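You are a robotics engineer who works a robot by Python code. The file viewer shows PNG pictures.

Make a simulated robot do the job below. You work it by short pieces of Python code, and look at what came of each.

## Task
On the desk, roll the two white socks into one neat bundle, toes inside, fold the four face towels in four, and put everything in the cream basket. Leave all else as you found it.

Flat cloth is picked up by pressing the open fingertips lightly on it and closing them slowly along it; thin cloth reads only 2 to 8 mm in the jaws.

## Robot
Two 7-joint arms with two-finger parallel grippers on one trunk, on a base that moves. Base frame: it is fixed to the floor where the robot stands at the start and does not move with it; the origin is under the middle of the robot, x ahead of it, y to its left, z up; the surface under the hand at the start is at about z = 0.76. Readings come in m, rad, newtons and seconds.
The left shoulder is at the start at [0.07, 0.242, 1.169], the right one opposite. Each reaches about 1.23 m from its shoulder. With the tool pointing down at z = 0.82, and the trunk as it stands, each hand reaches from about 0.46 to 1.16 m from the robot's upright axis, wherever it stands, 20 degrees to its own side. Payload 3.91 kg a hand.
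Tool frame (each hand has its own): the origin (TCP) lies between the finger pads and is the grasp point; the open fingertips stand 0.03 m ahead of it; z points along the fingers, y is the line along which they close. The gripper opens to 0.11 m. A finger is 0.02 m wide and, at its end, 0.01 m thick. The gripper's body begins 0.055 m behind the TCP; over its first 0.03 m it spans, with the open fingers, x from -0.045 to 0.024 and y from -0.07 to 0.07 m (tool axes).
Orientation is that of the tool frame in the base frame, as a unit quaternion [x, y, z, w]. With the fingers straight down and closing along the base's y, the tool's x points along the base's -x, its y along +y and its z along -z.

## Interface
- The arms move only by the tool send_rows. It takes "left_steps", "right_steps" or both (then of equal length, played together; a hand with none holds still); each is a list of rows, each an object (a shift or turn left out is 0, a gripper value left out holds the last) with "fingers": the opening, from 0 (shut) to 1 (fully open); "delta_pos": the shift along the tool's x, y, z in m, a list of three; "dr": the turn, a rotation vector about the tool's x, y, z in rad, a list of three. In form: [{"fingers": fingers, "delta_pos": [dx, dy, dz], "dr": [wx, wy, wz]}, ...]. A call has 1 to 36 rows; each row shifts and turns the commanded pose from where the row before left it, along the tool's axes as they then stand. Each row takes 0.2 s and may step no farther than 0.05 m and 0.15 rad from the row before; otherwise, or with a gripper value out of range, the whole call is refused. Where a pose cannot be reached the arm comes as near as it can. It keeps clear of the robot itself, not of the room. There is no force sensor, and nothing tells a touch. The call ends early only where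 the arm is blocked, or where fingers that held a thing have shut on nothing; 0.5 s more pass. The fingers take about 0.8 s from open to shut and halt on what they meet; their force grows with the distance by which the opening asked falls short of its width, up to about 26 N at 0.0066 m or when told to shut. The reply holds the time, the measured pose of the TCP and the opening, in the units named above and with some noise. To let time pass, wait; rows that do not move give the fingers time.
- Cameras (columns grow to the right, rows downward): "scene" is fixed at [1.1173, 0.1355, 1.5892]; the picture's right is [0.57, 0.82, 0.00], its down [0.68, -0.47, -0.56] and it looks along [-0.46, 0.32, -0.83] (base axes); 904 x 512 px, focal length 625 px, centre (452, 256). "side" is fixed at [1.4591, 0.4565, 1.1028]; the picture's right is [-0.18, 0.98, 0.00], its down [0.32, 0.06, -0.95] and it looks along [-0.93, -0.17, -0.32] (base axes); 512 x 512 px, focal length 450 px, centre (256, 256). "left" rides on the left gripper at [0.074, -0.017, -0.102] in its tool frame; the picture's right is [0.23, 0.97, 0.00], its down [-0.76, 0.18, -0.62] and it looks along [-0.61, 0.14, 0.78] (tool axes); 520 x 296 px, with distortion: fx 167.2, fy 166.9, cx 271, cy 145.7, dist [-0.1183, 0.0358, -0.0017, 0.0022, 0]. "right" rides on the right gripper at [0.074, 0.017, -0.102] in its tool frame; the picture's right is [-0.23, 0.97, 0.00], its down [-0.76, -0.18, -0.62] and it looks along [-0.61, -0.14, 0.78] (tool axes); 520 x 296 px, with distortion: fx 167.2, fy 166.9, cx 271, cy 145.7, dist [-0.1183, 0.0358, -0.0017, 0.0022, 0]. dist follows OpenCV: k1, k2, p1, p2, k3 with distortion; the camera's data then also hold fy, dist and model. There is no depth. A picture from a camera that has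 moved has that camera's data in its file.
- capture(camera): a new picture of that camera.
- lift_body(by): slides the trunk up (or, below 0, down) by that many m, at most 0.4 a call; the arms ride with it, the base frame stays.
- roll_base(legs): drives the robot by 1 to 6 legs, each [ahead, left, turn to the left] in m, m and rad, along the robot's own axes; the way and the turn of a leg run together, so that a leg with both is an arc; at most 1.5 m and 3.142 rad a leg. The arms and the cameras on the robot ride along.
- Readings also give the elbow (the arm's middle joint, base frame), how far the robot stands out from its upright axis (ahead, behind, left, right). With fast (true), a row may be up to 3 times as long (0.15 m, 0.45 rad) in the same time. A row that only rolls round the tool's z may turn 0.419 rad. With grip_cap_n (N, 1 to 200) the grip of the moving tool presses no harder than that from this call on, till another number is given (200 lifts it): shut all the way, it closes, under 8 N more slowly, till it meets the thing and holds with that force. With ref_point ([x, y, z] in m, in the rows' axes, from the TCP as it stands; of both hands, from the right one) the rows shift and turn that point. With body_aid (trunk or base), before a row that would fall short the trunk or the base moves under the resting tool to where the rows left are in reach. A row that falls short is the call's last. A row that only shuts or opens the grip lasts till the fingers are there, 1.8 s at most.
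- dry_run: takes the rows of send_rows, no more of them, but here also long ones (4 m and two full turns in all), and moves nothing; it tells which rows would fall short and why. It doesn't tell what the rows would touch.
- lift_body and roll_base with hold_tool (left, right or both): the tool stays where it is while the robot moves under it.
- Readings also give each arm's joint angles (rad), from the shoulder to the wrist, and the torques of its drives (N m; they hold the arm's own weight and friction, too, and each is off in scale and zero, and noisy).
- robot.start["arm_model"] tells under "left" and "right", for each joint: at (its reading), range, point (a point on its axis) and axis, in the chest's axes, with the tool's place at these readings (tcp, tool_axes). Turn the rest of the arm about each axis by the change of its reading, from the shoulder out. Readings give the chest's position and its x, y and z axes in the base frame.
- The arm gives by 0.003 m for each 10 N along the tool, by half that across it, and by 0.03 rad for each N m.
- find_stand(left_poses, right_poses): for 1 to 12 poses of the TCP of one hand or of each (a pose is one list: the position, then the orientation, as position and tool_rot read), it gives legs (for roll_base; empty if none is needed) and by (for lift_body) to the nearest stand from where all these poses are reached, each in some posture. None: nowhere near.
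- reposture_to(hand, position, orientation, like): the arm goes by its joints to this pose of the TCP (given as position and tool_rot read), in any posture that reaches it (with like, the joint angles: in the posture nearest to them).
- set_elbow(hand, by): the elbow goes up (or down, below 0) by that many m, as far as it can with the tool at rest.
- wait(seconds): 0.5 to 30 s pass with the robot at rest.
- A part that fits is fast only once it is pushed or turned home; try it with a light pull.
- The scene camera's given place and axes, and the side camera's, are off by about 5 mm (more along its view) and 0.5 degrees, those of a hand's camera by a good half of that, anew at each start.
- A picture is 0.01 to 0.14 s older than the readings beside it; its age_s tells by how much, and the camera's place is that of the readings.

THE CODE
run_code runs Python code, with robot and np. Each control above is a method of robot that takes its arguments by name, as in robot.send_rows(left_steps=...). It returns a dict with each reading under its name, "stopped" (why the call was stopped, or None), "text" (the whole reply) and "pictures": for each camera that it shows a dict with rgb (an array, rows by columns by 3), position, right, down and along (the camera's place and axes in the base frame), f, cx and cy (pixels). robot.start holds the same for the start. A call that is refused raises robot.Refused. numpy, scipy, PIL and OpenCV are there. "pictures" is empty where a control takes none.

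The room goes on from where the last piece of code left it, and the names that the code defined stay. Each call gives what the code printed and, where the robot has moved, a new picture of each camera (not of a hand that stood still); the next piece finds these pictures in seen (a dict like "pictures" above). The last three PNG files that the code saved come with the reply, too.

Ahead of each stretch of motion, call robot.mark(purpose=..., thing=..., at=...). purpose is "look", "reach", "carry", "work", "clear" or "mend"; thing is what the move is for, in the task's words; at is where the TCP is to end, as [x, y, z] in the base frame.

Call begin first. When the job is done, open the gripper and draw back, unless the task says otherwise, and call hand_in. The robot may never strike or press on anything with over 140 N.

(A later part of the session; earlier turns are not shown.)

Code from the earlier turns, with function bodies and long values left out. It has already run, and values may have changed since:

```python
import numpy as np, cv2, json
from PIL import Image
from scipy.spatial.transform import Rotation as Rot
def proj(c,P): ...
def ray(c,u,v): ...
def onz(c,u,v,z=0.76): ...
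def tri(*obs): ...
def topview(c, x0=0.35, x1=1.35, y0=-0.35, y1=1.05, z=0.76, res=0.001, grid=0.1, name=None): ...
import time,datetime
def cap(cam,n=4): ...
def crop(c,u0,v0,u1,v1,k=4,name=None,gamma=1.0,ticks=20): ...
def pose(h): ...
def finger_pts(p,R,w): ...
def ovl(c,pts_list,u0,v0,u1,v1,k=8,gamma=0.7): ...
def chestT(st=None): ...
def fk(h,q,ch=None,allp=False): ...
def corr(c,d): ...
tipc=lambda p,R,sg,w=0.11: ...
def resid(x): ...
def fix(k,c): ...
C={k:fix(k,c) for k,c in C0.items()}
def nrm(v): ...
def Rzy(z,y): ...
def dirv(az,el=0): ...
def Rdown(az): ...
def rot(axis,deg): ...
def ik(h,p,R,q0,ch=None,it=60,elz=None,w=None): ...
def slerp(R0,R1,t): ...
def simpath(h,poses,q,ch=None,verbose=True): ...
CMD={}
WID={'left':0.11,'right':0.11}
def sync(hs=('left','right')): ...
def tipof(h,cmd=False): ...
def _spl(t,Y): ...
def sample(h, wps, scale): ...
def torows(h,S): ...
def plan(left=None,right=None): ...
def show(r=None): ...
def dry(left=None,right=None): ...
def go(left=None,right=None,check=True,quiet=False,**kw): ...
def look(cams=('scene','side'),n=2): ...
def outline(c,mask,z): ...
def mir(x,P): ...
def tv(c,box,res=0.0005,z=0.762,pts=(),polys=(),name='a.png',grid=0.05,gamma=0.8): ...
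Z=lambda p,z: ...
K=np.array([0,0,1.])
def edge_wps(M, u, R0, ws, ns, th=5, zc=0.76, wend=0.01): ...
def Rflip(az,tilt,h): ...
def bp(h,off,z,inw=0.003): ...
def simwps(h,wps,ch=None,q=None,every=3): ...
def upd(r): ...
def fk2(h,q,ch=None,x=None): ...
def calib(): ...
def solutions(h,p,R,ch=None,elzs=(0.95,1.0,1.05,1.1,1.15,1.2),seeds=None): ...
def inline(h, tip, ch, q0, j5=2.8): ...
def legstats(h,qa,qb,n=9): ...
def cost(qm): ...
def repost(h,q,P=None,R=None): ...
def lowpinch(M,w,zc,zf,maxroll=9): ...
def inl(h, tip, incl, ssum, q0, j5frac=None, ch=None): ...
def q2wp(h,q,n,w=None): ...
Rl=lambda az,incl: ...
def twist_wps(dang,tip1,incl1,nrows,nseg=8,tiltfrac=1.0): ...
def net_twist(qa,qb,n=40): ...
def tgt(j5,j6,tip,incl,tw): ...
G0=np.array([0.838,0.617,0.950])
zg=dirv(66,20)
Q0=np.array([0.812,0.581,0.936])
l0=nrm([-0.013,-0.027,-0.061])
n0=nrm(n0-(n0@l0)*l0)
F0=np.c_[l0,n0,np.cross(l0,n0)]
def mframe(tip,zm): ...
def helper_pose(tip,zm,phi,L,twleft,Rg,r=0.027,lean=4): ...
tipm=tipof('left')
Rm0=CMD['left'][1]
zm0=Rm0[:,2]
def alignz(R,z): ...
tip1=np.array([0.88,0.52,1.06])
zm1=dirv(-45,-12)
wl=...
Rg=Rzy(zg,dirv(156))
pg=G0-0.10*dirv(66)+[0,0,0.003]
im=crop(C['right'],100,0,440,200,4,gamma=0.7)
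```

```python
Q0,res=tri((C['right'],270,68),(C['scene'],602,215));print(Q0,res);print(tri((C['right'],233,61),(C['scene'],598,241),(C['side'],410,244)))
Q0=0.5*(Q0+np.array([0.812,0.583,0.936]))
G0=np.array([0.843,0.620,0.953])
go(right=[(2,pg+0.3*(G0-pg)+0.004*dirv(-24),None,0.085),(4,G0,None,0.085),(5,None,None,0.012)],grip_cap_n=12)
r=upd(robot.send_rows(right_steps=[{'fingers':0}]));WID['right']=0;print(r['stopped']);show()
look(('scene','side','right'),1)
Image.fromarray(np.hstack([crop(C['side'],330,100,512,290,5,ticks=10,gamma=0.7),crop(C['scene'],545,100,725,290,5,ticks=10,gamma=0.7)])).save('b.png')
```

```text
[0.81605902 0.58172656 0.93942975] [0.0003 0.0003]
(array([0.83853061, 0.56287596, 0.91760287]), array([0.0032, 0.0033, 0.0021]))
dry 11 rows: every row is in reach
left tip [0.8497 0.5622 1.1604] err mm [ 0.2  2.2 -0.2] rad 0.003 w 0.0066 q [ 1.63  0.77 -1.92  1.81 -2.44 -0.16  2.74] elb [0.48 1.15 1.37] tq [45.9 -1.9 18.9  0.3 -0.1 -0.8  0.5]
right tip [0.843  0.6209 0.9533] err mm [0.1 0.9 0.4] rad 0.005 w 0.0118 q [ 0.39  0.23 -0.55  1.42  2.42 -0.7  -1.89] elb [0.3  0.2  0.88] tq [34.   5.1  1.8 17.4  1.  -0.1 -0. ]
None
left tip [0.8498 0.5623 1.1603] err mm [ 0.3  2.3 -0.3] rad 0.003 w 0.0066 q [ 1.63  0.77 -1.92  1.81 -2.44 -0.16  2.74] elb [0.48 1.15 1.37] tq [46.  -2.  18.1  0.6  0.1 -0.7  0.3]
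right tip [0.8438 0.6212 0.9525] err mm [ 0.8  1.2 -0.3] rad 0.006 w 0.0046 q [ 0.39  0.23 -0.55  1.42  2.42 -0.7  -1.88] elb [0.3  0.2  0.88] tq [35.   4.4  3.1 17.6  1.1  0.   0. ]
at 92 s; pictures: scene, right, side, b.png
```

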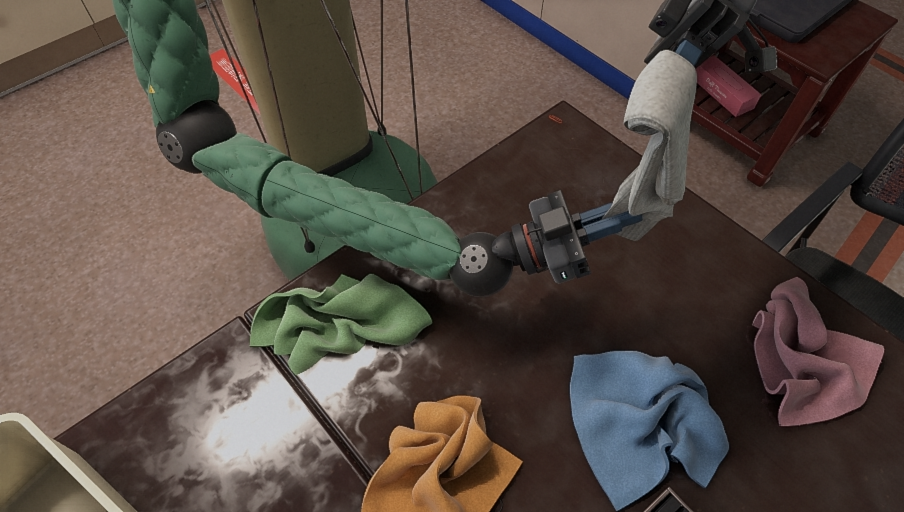

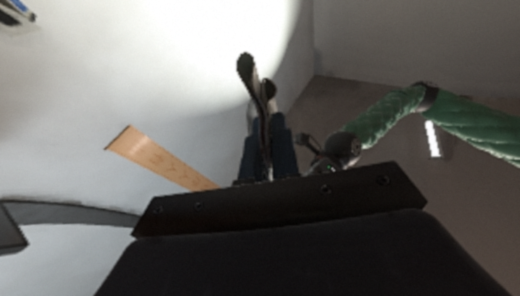

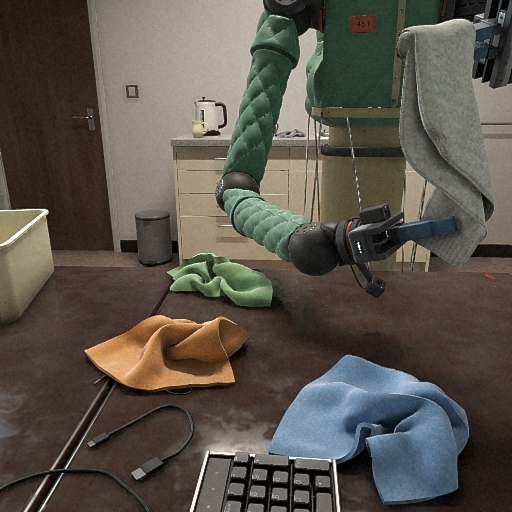

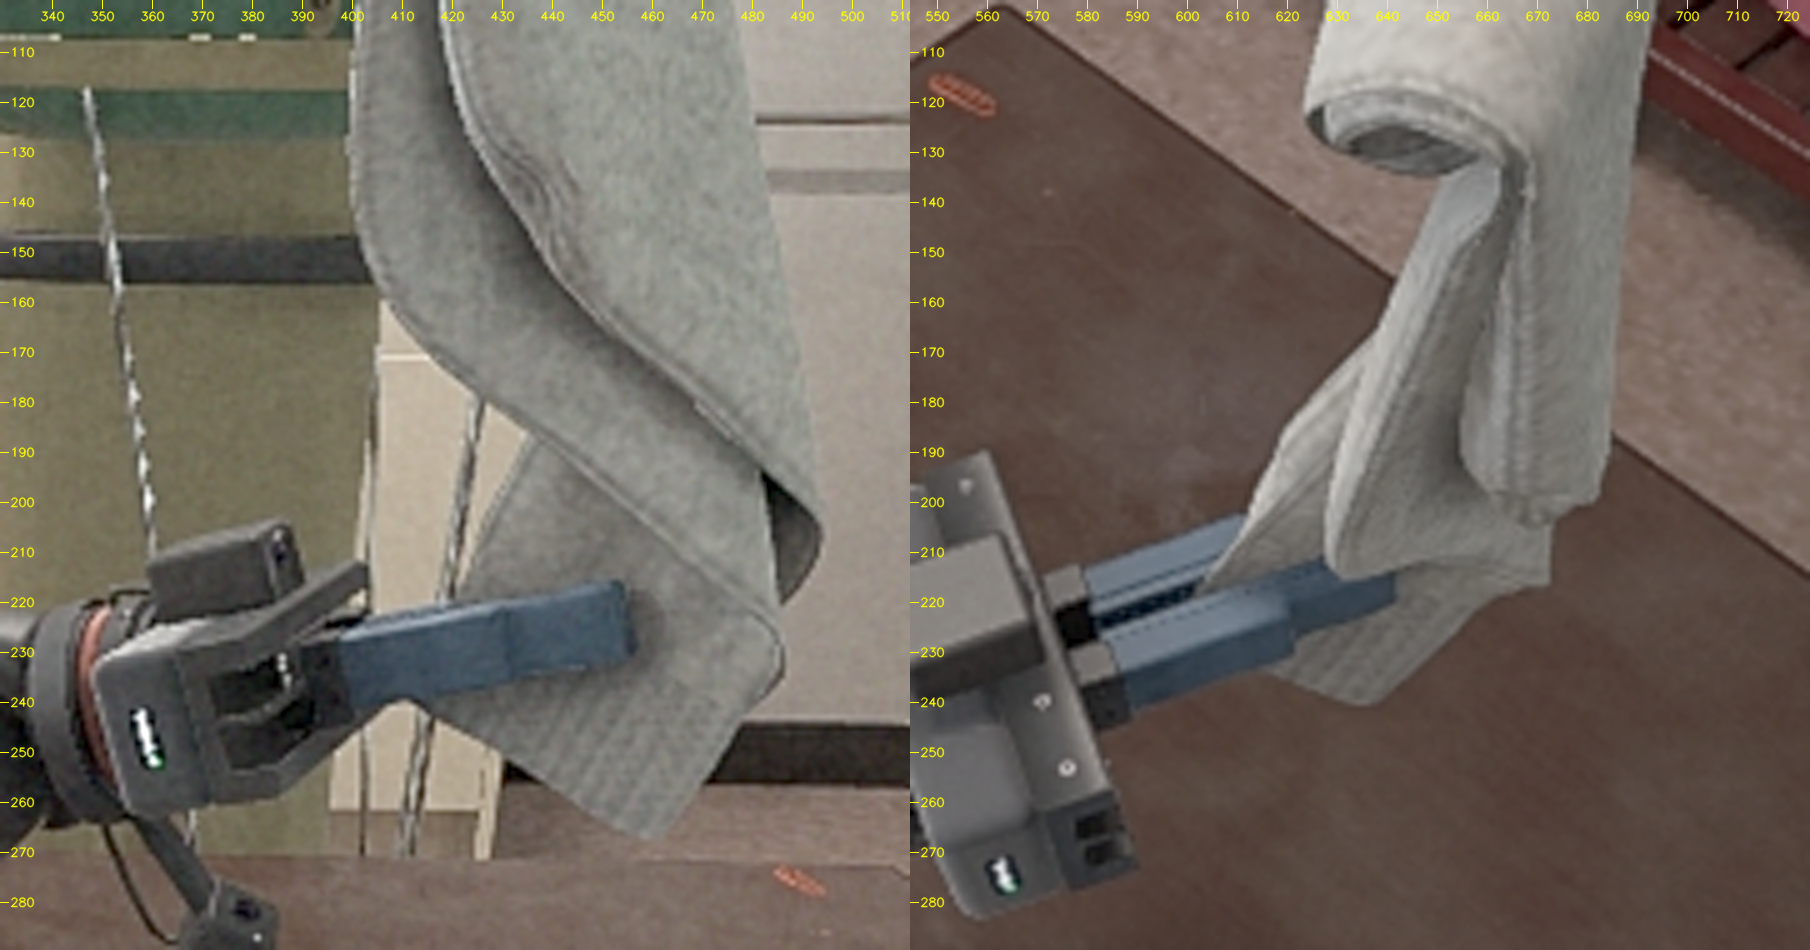

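```python
sync();G0=tipof('right');Rg=CMD['right'][1];Q0=G0-0.05*Rg[:,2]
tipm=tipof('left');Rm0=CMD['left'][1];zm0=Rm0[:,2]
E,sp,up=mframe(tipm,zm0);print(np.linalg.norm(E+0.027*sp-Q0))
tip1=np.array([0.87,0.52,1.07]);zm1=dirv(-48,-10)
wr=[];wl=[]
for t,phi,tw in((0.25,22,-100),(0.5,38,-65),(0.75,54,-30),(1,70,0)):
    tp=tipm+(tip1-tipm)*t;zm=nrm(zm0+(zm1-zm0)*t)
    p,R=helper_pose(tp,zm,phi,0.238-0.027*np.radians(phi),tw,Rg);wr.append((5,p,R,0));wl.append((5,tp,alignz(Rm0,zm),0))
    print(np.round(p,3),np.round(R[:,2],2))
simwps('right',wr,every=5);simwps('left',wl,every=10)
robot.mark(purpose='work',thing='white socks',at=list(p-0.03*R[:,2]))
go(left=wl,right=wr)
time.sleep(1)
look(('scene','side','right','left'),1)
Image.fromarray(np.hstack([crop(C['side'],260,60,480,260,4,ticks=20,gamma=0.7),crop(C['scene'],470,80,710,280,4,ticks=20,gamma=0.7)])).save('b.png')
```

```text
0.2434311765389042
[0.799 0.625 0.952] [0.76 0.49 0.42]
[0.768 0.56  0.945] [0.95 0.27 0.14]
[0.748 0.494 0.961] [1.   0.03 0.07]
[0.742 0.442 0.992] [ 0.99 -0.03  0.16]
right 4 [0.78 0.61 0.94] [ 0.08 -0.08 -0.3   1.62  2.41 -0.39 -2.2 ] err 0.000 elb [0.15 0.36 0.82]
right 9 [0.74 0.55 0.94] [ 0.01  0.07 -0.43  1.87  2.2   0.22 -2.34] err 0.000 elb [0.12 0.29 0.82]
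right 14 [0.72 0.49 0.96] [ 0.02  0.2  -0.53  1.98  2.1   0.61 -2.72] err 0.000 elb [0.12 0.22 0.83]
right 19 [0.71 0.44 0.99] [ 0.13  0.43 -0.68  2.03  2.    0.83 -3.  ] err 0.000 elb [0.18 0.1  0.87]
left 9 [0.84 0.57 1.12] [ 1.24  0.75 -1.51  1.82 -2.53  0.12  2.59] err 0.000 elb [0.47 1.14 1.22]
left 19 [0.85 0.54 1.08] [ 0.93  0.65 -1.21  1.81 -2.78  0.31  2.61] err 0.000 elb [0.44 1.1  1.1 ]
dry 20 rows: every row is in reach
left tip [0.8709 0.5173 1.0696] err mm [ 0.9 -2.7 -0.4] rad 0.009 w 0.0066 q [ 0.82  0.6  -1.05  1.8  -2.58  0.36  2.3 ] elb [0.42 1.07 1.06] tq [41.8  7.  16.8  9.2 -0.2 -1.   0.2]
right tip [0.7407 0.4407 0.9925] err mm [-1.5 -1.   0.1] rad 0.002 w 0.0046 q [ 0.15  0.45 -0.7   2.03  2.01  0.85 -2.99] elb [0.18 0.09 0.87] tq [21.1 11.7  3.2 16.4 -0.5  0.1 -0.1]
at 99 s; pictures: scene, right, left, side, b.png
```

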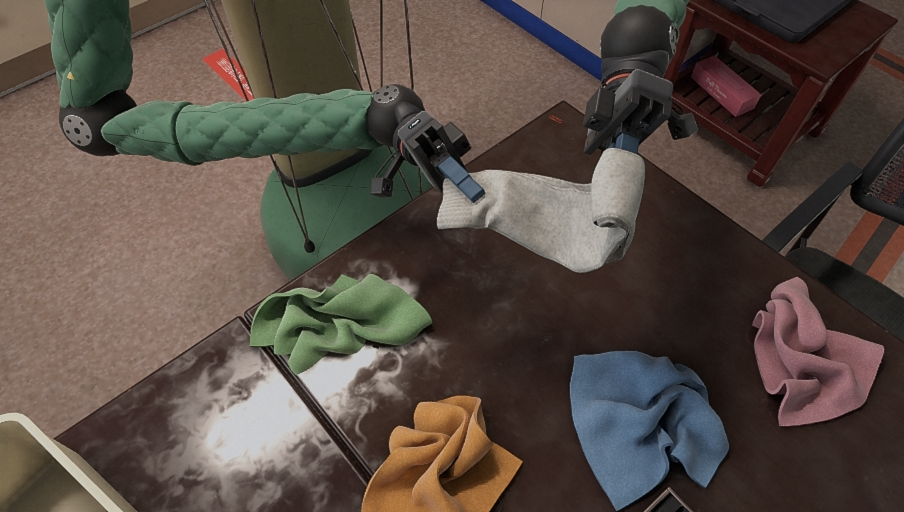

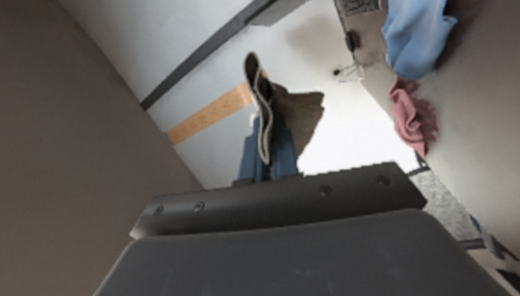

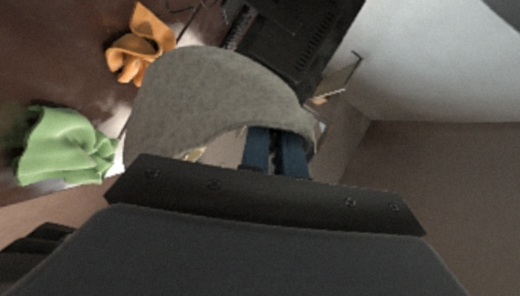

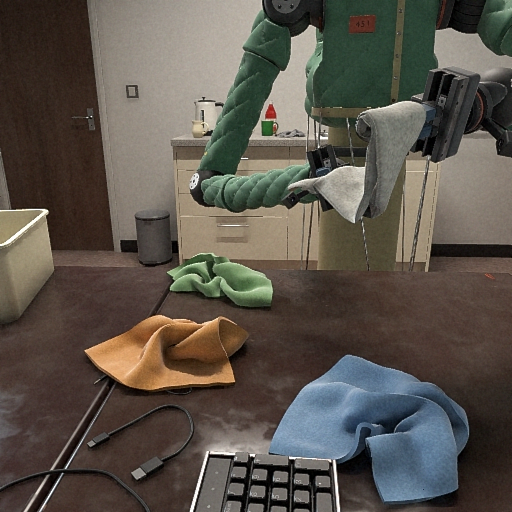

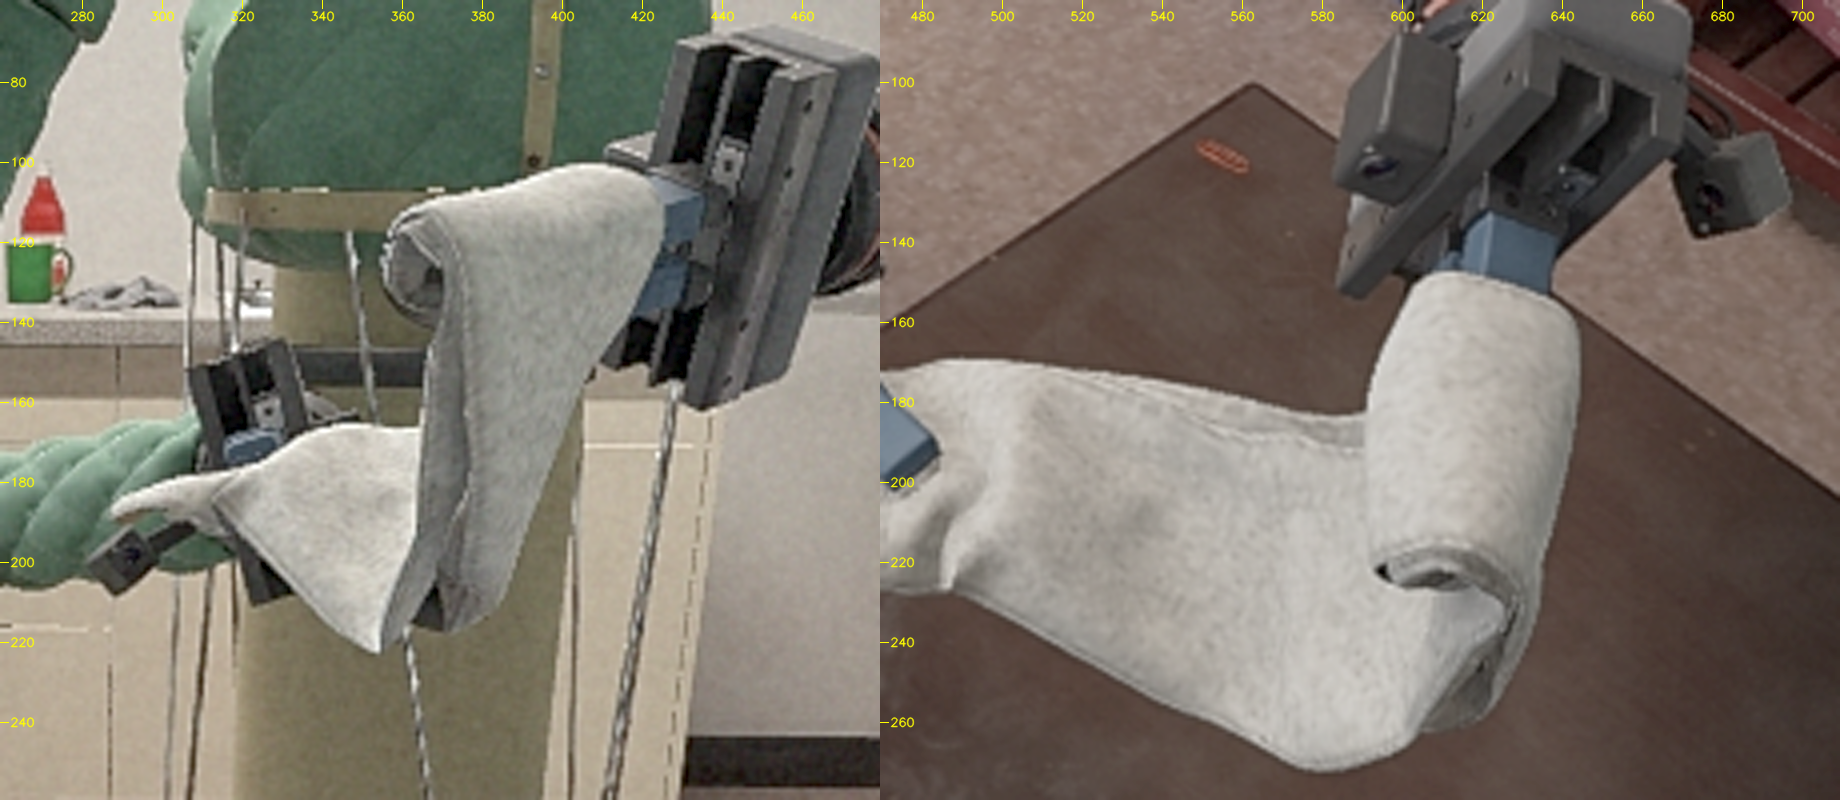

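```python
sync()
def wind(dang,tipB,zmB,phi0,phi1,L0,L1,n,lean0=4,lean1=8,nseg=6,Lfirst=None):
    tipA=tipof('left',True);RA=CMD['left'][1];wl=[];wr=[]
    pr,Rr=CMD['right'];Qr=pr+0.03*Rr[:,2]-0.05*Rr[:,2]
    for i in range(1,nseg+1):
        t=i/nseg;tp=tipA+(np.array(tipB)-tipA)*t;zm=nrm(RA[:,2]+(zmB-RA[:,2])*t)
        R=alignz(RA,zm)@Rot.from_rotvec([0,0,np.radians(dang*t)]).as_matrix();wl.append((n/nseg,tp,R,0))
        p,RR=helper_pose(tp,zm,phi0+(phi1-phi0)*t,L0+(L1-L0)*t,0,Rg,lean=lean0+(lean1-lean0)*min(1,2*t));wr.append((n/nseg,p,RR,0))
    return wl,wr
wl,wr=wind(130,[0.865,0.51,1.07],zm1,70,70,0.217,0.217-0.029*np.radians(130),18,lean1=9)
simwps('right',wr,every=6);simwps('left',wl,every=6)
robot.mark(purpose='work',thing='white socks',at=[0.845,0.532,1.075])
go(left=wl,right=wr)
look(('scene','side','right','left'),1)
Image.fromarray(np.hstack([crop(C['side'],260,60,480,260,4,ticks=20,gamma=0.7),crop(C['scene'],470,80,710,280,4,ticks=20,gamma=0.7)])).save('b.png')
```

```text
right 5 [0.73 0.44 0.99] [ 0.18  0.48 -0.71  2.    2.01  0.79 -2.95] err 0.000 elb [0.19 0.08 0.88]
right 11 [0.74 0.45 1.  ] [ 0.21  0.47 -0.71  1.98  2.02  0.76 -2.95] err 0.000 elb [0.21 0.08 0.88]
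right 17 [0.75 0.46 1.  ] [ 0.24  0.45 -0.72  1.96  2.04  0.77 -2.98] err 0.000 elb [0.22 0.1  0.88]
left 5 [0.85 0.54 1.07] [ 0.96  0.65 -1.25  1.8  -2.85  0.3   1.93] err 0.000 elb [0.45 1.1  1.11]
left 11 [0.85 0.53 1.08] [ 0.96  0.65 -1.25  1.81 -2.86  0.31  1.19] err 0.000 elb [0.45 1.09 1.11]
left 17 [0.85 0.53 1.08] [ 0.96  0.65 -1.24  1.81 -2.86  0.31  0.43] err 0.000 elb [0.45 1.09 1.1 ]
dry 18 rows: every row is in reach
left tip [0.8647 0.5095 1.0702] err mm [-0.3 -0.5  0.2] rad 0.004 w 0.0062 q [ 0.81  0.59 -1.04  1.82 -2.6   0.37  0.04] elb [0.42 1.07 1.05] tq [41.7  8.  15.9  8.7 -0.2 -1.   0.5]
right tip [0.7843 0.4613 1.0108] err mm [ 0.6  0.3 -0. ] rad 0.006 w 0.0046 q [ 0.28  0.48 -0.78  1.96  2.05  0.82 -2.94] elb [0.23 0.08 0.89] tq [25.  13.   4.5 16.4 -0.6  0.1 -0.2]
at 104 s; pictures: scene, right, left, side, b.png
```

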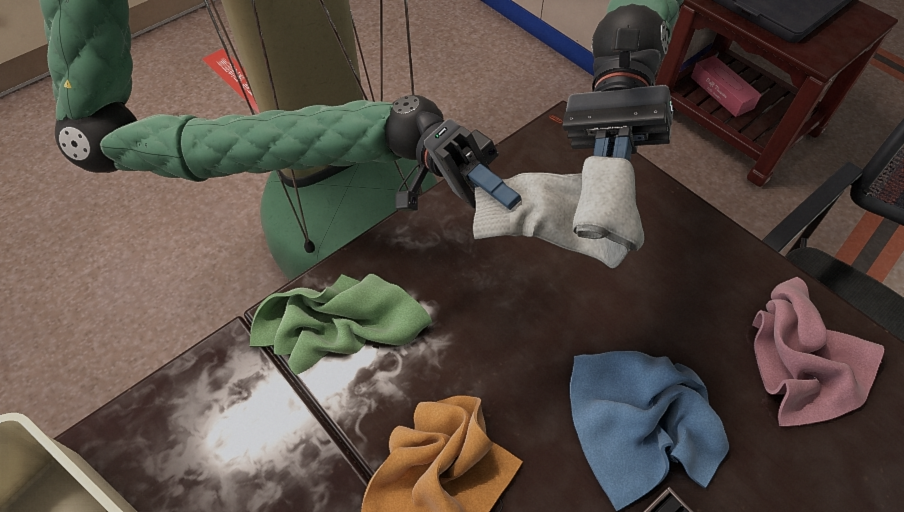

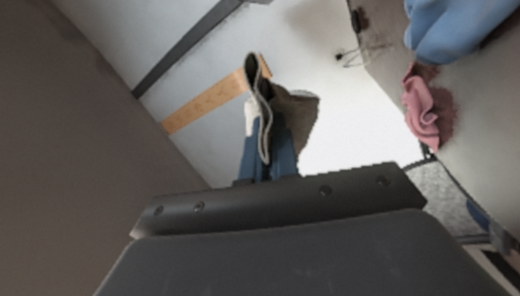

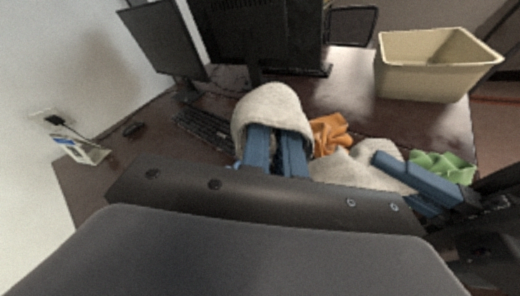

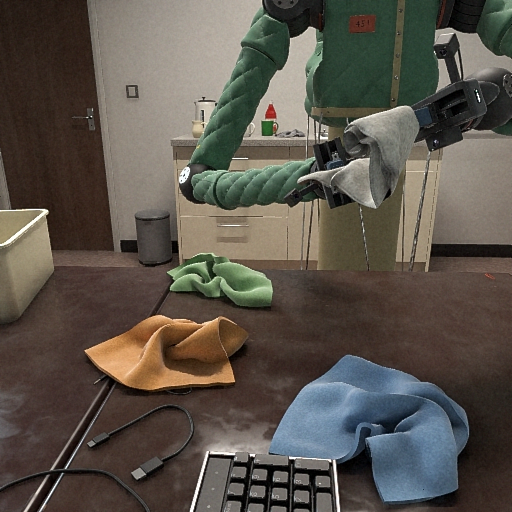

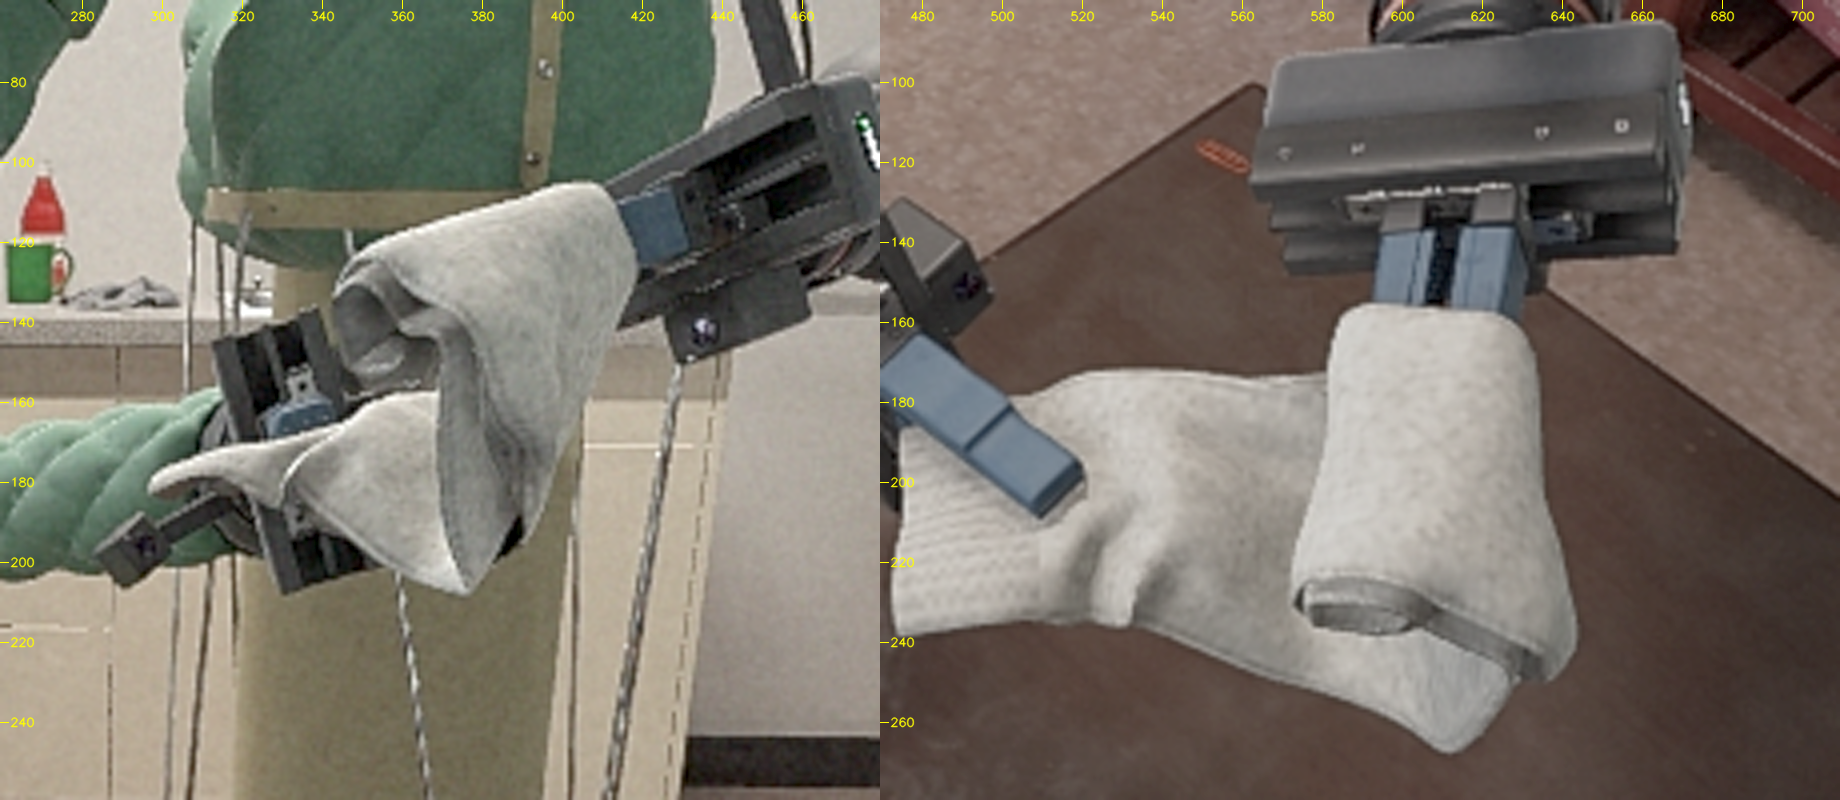

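```python
sync()
L0=0.217-0.029*np.radians(130)
def wind2(dang,tipB,phi0,phi1,L0,L1,n,yaw0,yaw1,lean=9,nseg=6,r=0.03):
    tipA=tipof('left',True);RA=CMD['left'][1];wl=[];wr=[];zm=RA[:,2]
    for i in range(1,nseg+1):
        t=i/nseg;tp=tipA+(np.array(tipB)-tipA)*t
        R=RA@Rot.from_rotvec([0,0,np.radians(dang*t)]).as_matrix();wl.append((n/nseg,tp,R,0))
        p,RR=helper_pose(tp,zm,phi0+(phi1-phi0)*t,L0+(L1-L0)*t,0,Rg,lean=lean,r=0.027+(r-0.027)*t)
        Q=p-0.05*RR[:,2];ax=RR[:,1]*np.sign(RR[2,1]);RR=rot(ax,yaw0+(yaw1-yaw0)*min(1,1.5*t))@RR
        wr.append((n/nseg,Q+0.05*RR[:,2],RR,0))
    return wl,wr
L1=L0-0.031*np.radians(105)
wl,wr=wind2(105,tipof('left',True),70,70,L0,L1,15,0,20,r=0.032)
def hand_pts(p,R,w=0.006):
    # p = tip; coarse solid model of the hand as spheres (centre, radius)
    S=[]
    for y in np.linspace(-0.045,0.045,5):
        for z in(-0.075,-0.095): S.append(([0,y,z],0.028))
    S+=[([-0.03,0,-0.072],0.02),([0,0,-0.13],0.042),([0,0,-0.19],0.058),([0.078,0,-0.105],0.03),([0.05,0,-0.125],0.02)]
    for sg in(-1,1):
        for z in(0.022,0,-0.02,-0.04): S.append(([0,sg*(w/2+0.006),z],0.011))
    return np.array([p+R@(np.array(c)-[0,0,0.03]) for c,r in S]),np.array([r for c,r in S])
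def clearance(wl,wr):
    Sl=sample('left',wl,1.0);Sr=sample('right',wr,1.0);out=[]
    for (p,R,w),(p2,R2,w2) in zip(Sl,Sr):
        a,ra=hand_pts(p+0.03*R[:,2],R,w);b,rb=hand_pts(p2+0.03*R2[:,2],R2,w2)
        out.append((np.linalg.norm(a[:,None]-b[None],axis=2)-ra[:,None]-rb[None]).min())
    return np.round(out,3)
print(L0,L1,clearance(wl,wr));simwps('right',wr,every=5);simwps('left',wl,every=5);dry(wl,wr)
```

```text
0.1512010871998138 0.09439062004739836 [0.075 0.07  0.067 0.064 0.062 0.06  0.058 0.057 0.053 0.05  0.047 0.043
 0.036 0.03  0.028]
right 4 [0.77 0.48 1.01] [ 0.32  0.52 -0.8   1.93  1.99  0.66 -2.84] err 0.000 elb [0.26 0.06 0.91]
right 9 [0.78 0.49 1.02] [ 0.36  0.54 -0.82  1.89  1.86  0.49 -2.68] err 0.000 elb [0.27 0.05 0.92]
right 14 [0.79 0.51 1.02] [ 0.39  0.51 -0.83  1.87  1.88  0.49 -2.7 ] err 0.000 elb [0.29 0.07 0.92]
left 4 [0.84 0.53 1.08] [ 0.93  0.64 -1.21  1.81 -2.81  0.32 -0.25] err 0.000 elb [0.45 1.09 1.09]
left 9 [0.84 0.53 1.08] [ 0.95  0.65 -1.24  1.81 -2.86  0.31 -0.8 ] err 0.000 elb [0.45 1.09 1.1 ]
left 14 [0.84 0.53 1.08] [ 0.95  0.65 -1.24  1.81 -2.86  0.31 -1.41] err 0.000 elb [0.45 1.09 1.1 ]
dry 15 rows: every row is in reach
at 106 s; pictures: scene, side
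```

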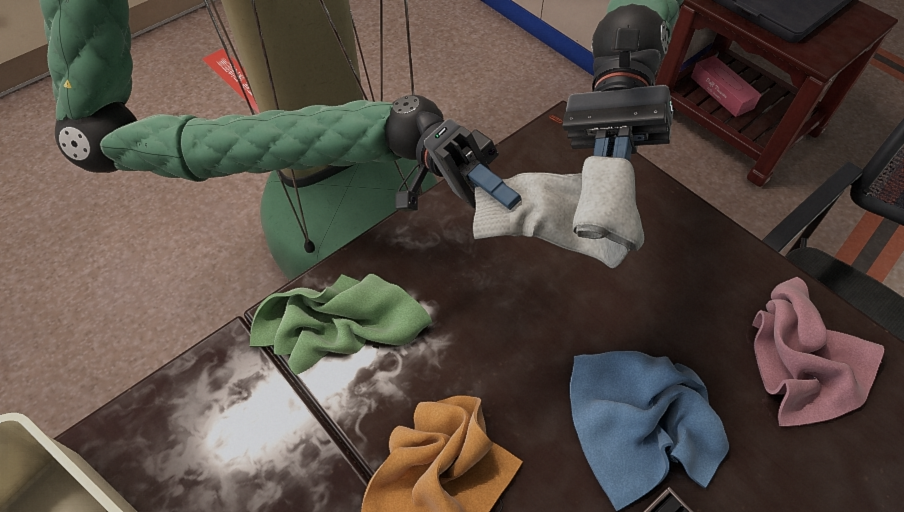

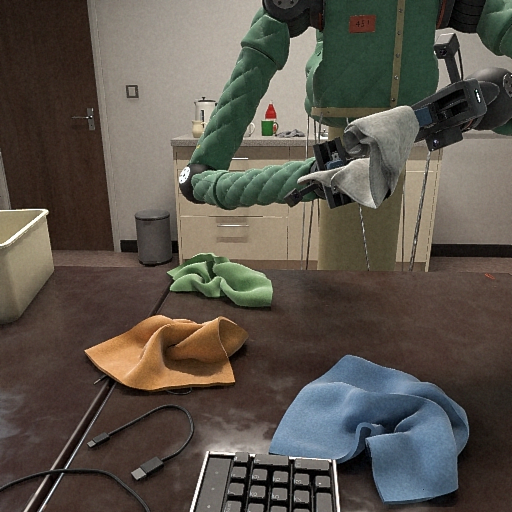

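```python
go(left=wl,right=wr,check=False)
look(('scene','side','right','left'),1)
Image.fromarray(np.hstack([crop(C['side'],280,60,480,230,4,ticks=20,gamma=0.8),crop(C['scene'],480,110,690,280,4,ticks=20,gamma=0.9)])).save('b.png')
```

```text
left tip [0.8651 0.5102 1.0705] err mm [0.5 0.7 0.3] rad 0.005 w 0.0059 q [ 0.81  0.59 -1.04  1.82 -2.6   0.37 -1.8 ] elb [0.42 1.07 1.05] tq [40.8  7.6 15.1  8.4 -0.2 -0.8  0.5]
right tip [0.8144 0.5186 1.0313] err mm [-0.4  0.4 -0. ] rad 0.009 w 0.0046 q [ 0.39  0.52 -0.83  1.87  1.88  0.48 -2.7 ] elb [0.28 0.06 0.92] tq [29.2 14.9  6.1 15.1 -0.4  0.4  0.1]
at 112 s; pictures: scene, right, left, side, b.png
```

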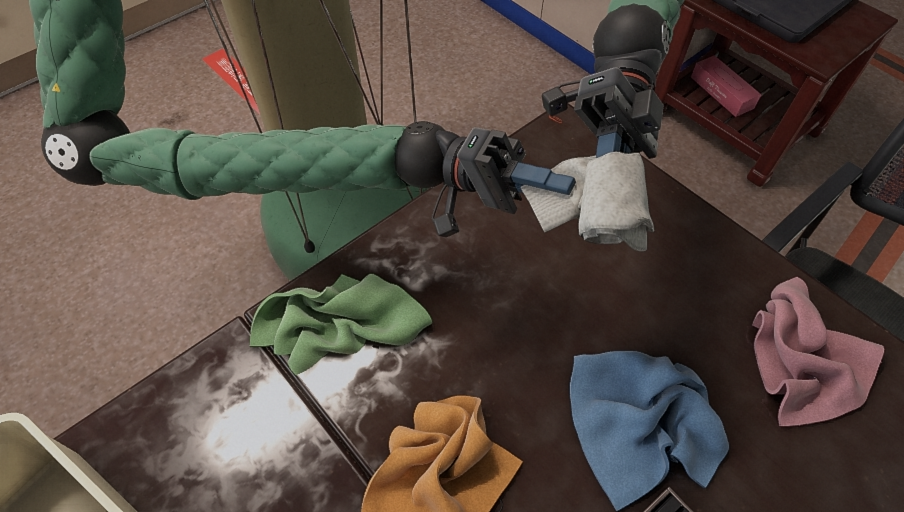

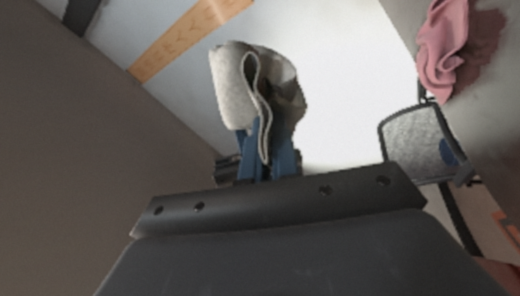

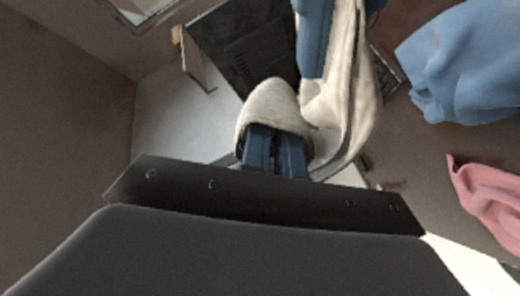

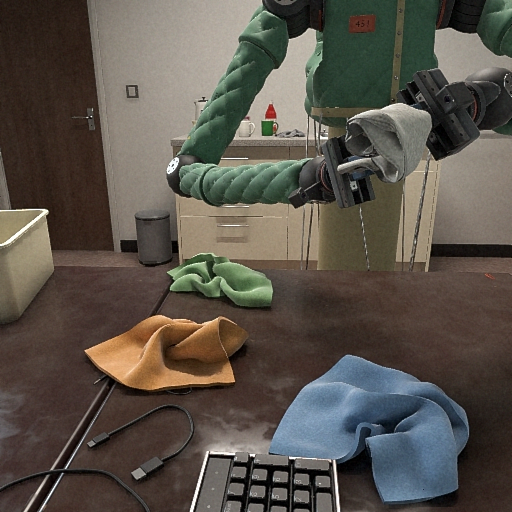

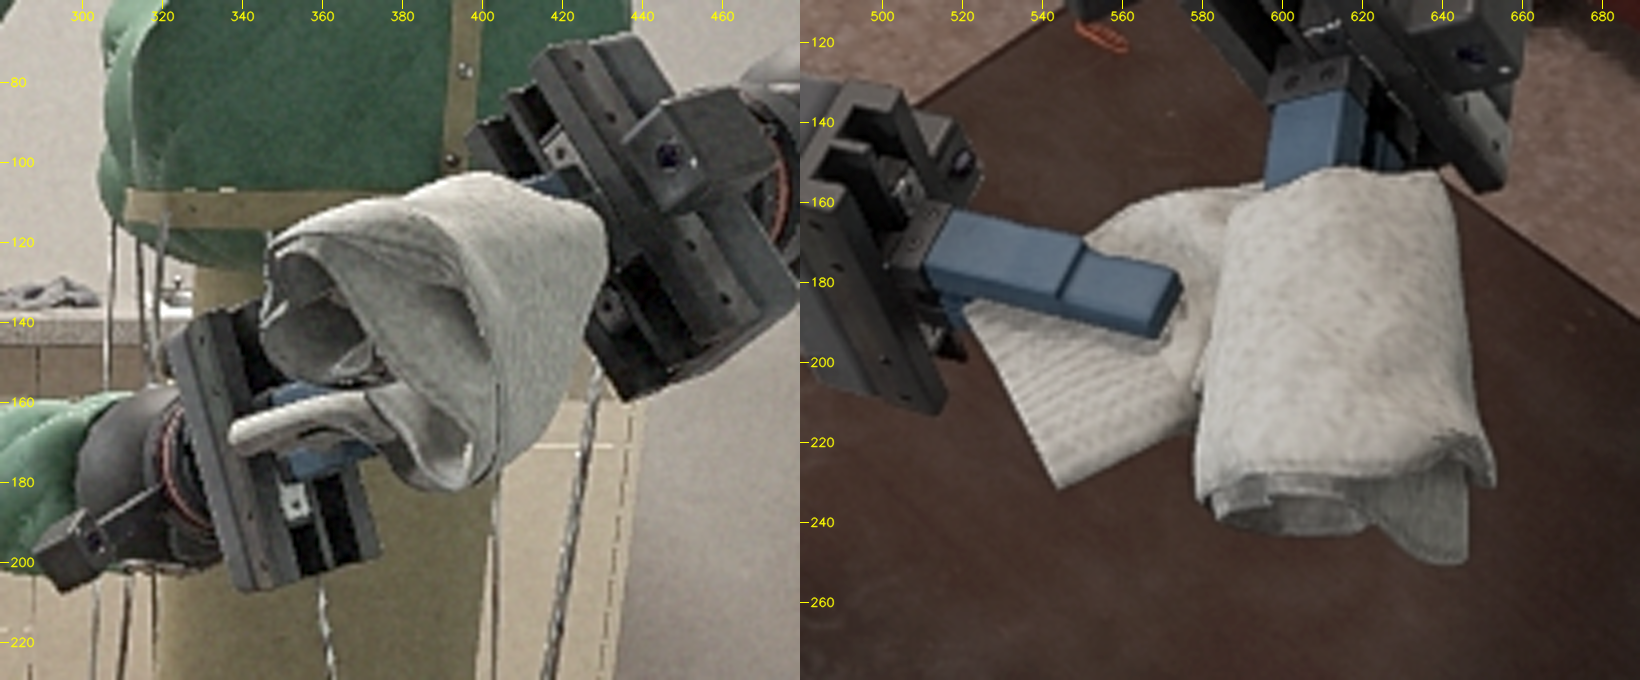

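```python
sync()
def twist_only(deg,n):
    RA=CMD['left'][1];tp=tipof('left',True)
    return [(n/3,tp,RA@Rot.from_rotvec([0,0,np.radians(deg*i/3)]).as_matrix(),0) for i in(1,2,3)]
wl=twist_only(55,9);print(clearance(wl,[(9,None,None,0)]))
go(left=wl)
look(('scene','side','right','left'),1)
Image.fromarray(np.hstack([crop(C['side'],280,60,480,230,4,ticks=20,gamma=0.8),crop(C['scene'],480,110,690,280,4,ticks=20,gamma=0.9)])).save('b.png')
Image.fromarray(np.hstack([crop(C['left'],180,20,420,200,4,ticks=20,gamma=0.7),crop(C['right'],170,20,370,200,4,ticks=20,gamma=0.7)])).save('a.png')
```

```text
[0.031 0.034 0.037 0.036 0.036 0.035 0.034 0.034 0.033]
dry 9 rows: every row is in reach
left tip [0.8644 0.5105 1.0706] err mm [-0.8  0.2  0.1] rad 0.009 w 0.0056 q [ 0.89  0.63 -1.15  1.82 -2.73  0.34 -2.54] elb [0.43 1.08 1.08] tq [41.2  6.3 18.9  7.7 -0.4 -0.9  0.4]
right tip [0.8147 0.5187 1.0314] err mm [0.3 0.2 0.1] rad 0.003 w 0.0046 q [ 0.39  0.52 -0.83  1.87  1.88  0.48 -2.7 ] elb [0.28 0.06 0.92] tq [29.1 13.8  6.4 14.9 -0.1  0.3 -0.2]
at 117 s; pictures: scene, left, side, b.png, a.png
```

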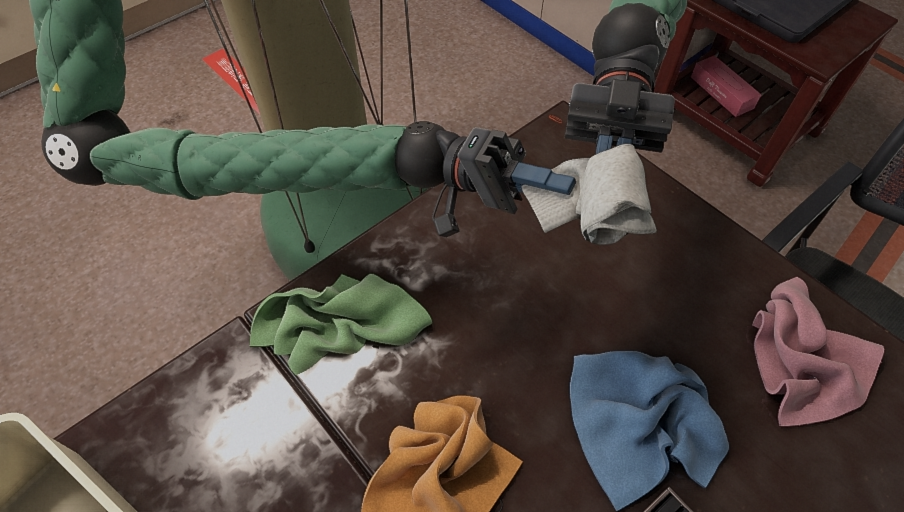

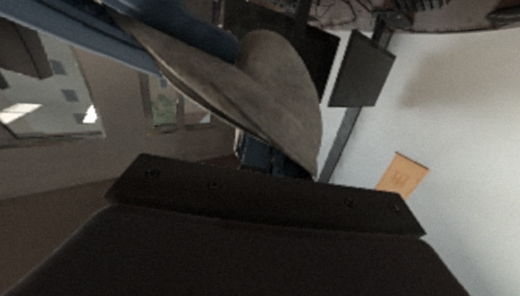

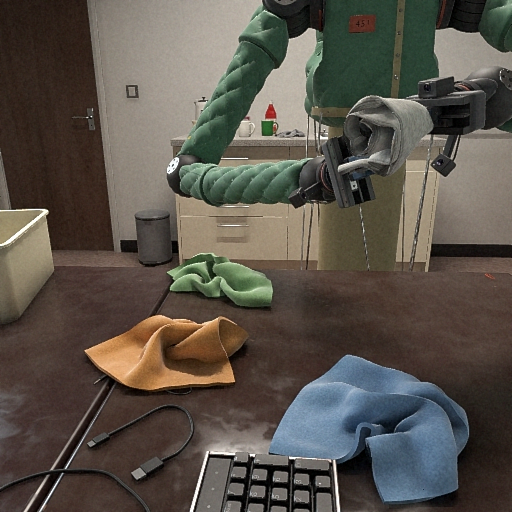

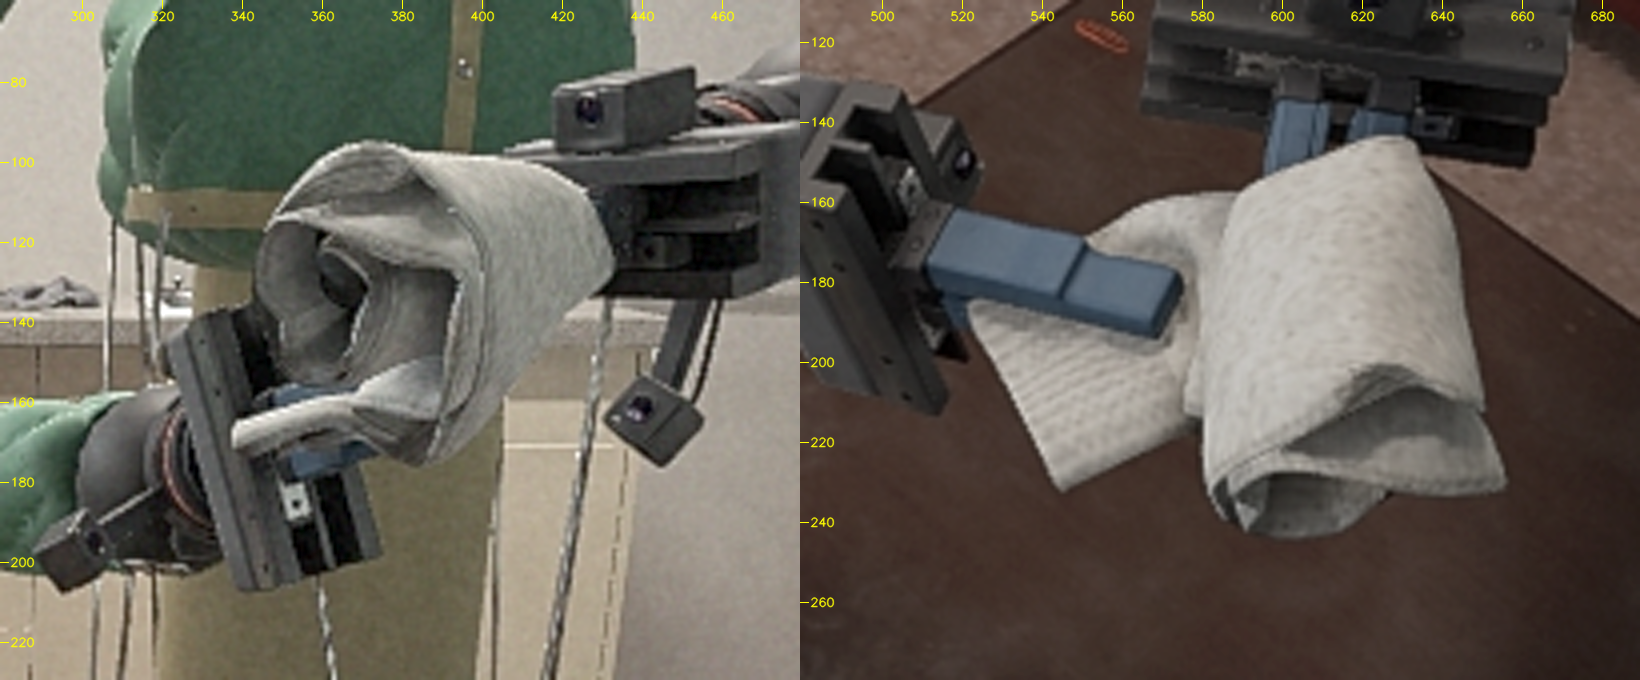

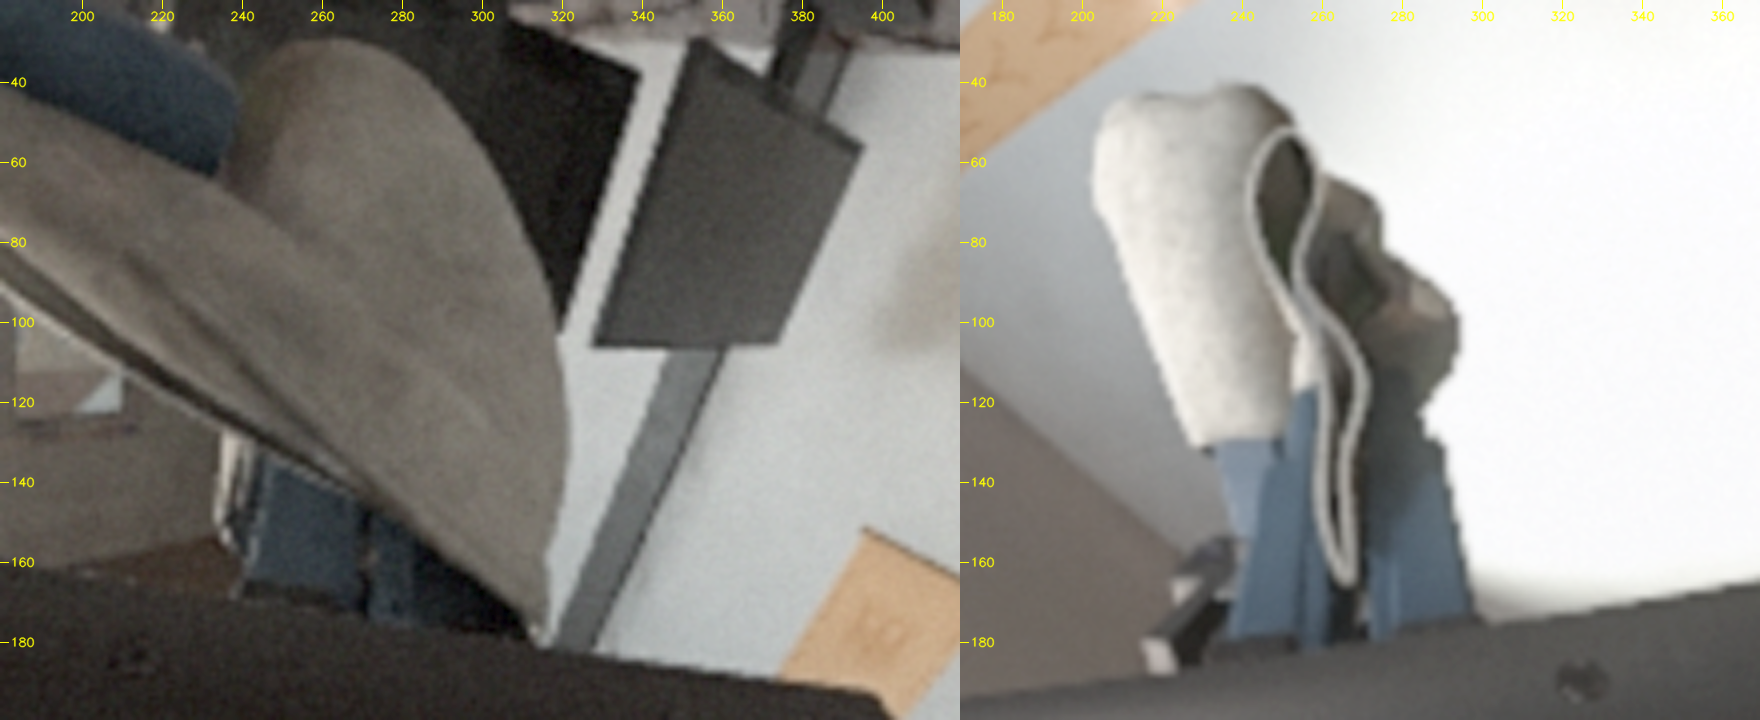

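```python
sync()
pr=tipof('right',True);Rr=CMD['right'][1];dn=-Rr[:,1]*np.sign(Rr[2,1])
wr=[(3,pr+0.008*dn,None,0.028),(5,pr+0.012*dn-0.085*Rr[:,2],None,0.04),(4,pr-0.14*Rr[:,2]+[0,-0.02,0.03],None,0.07)]
RA=CMD['left'][1]
wl=[(3,None,None,0),(9,None,RA@Rot.from_rotvec([0,0,np.radians(24)]).as_matrix(),0)]
print(clearance(wl,wr));simwps('right',wr,every=6)
robot.mark(purpose='clear',thing='white socks',at=list(wr[-1][1]))
go(left=wl,right=wr)
time.sleep(1.5)
look(('scene','side','right','left'),1)
Image.fromarray(np.hstack([crop(C['side'],300,70,480,270,4,ticks=20,gamma=0.8),crop(C['scene'],520,100,700,300,4,ticks=20,gamma=0.9)])).save('b.png')
crop(C['right'],150,0,390,180,5,'a.png',gamma=0.7)
```

```text
[0.031 0.03  0.03  0.037 0.041 0.046 0.056 0.066 0.076 0.091 0.106 0.117]
right 5 [0.75 0.5  1.  ] [ 0.32  0.55 -0.83  1.91  1.78  0.5  -2.63] err 0.000 elb [0.25 0.05 0.91]
right 11 [0.66 0.43 1.01] [ 0.18  0.71 -0.79  2.11  1.78  0.55 -2.62] err 0.000 elb [ 0.18 -0.03  0.94]
dry 12 rows: every row is in reach
left tip [0.8648 0.5094 1.0706] err mm [ 0.4 -1.  -0.1] rad 0.004 w 0.0056 q [ 0.97  0.65 -1.26  1.81 -2.89  0.31 -2.74] elb [0.44 1.09 1.11] tq [43.3  6.4 16.8  6.9 -0.4 -0.8  0.5]
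right tip [0.6905 0.4464 1.0213] err mm [-0.8  0.4 -0.3] rad 0.004 w 0.0694 q [ 0.18  0.71 -0.78  2.1   1.77  0.55 -2.61] elb [ 0.17 -0.02  0.94] tq [20.9 23.5  5.3 15.  -0.1  0.4  0. ]
at 122 s; pictures: scene, right, left, side, b.png, a.png
```

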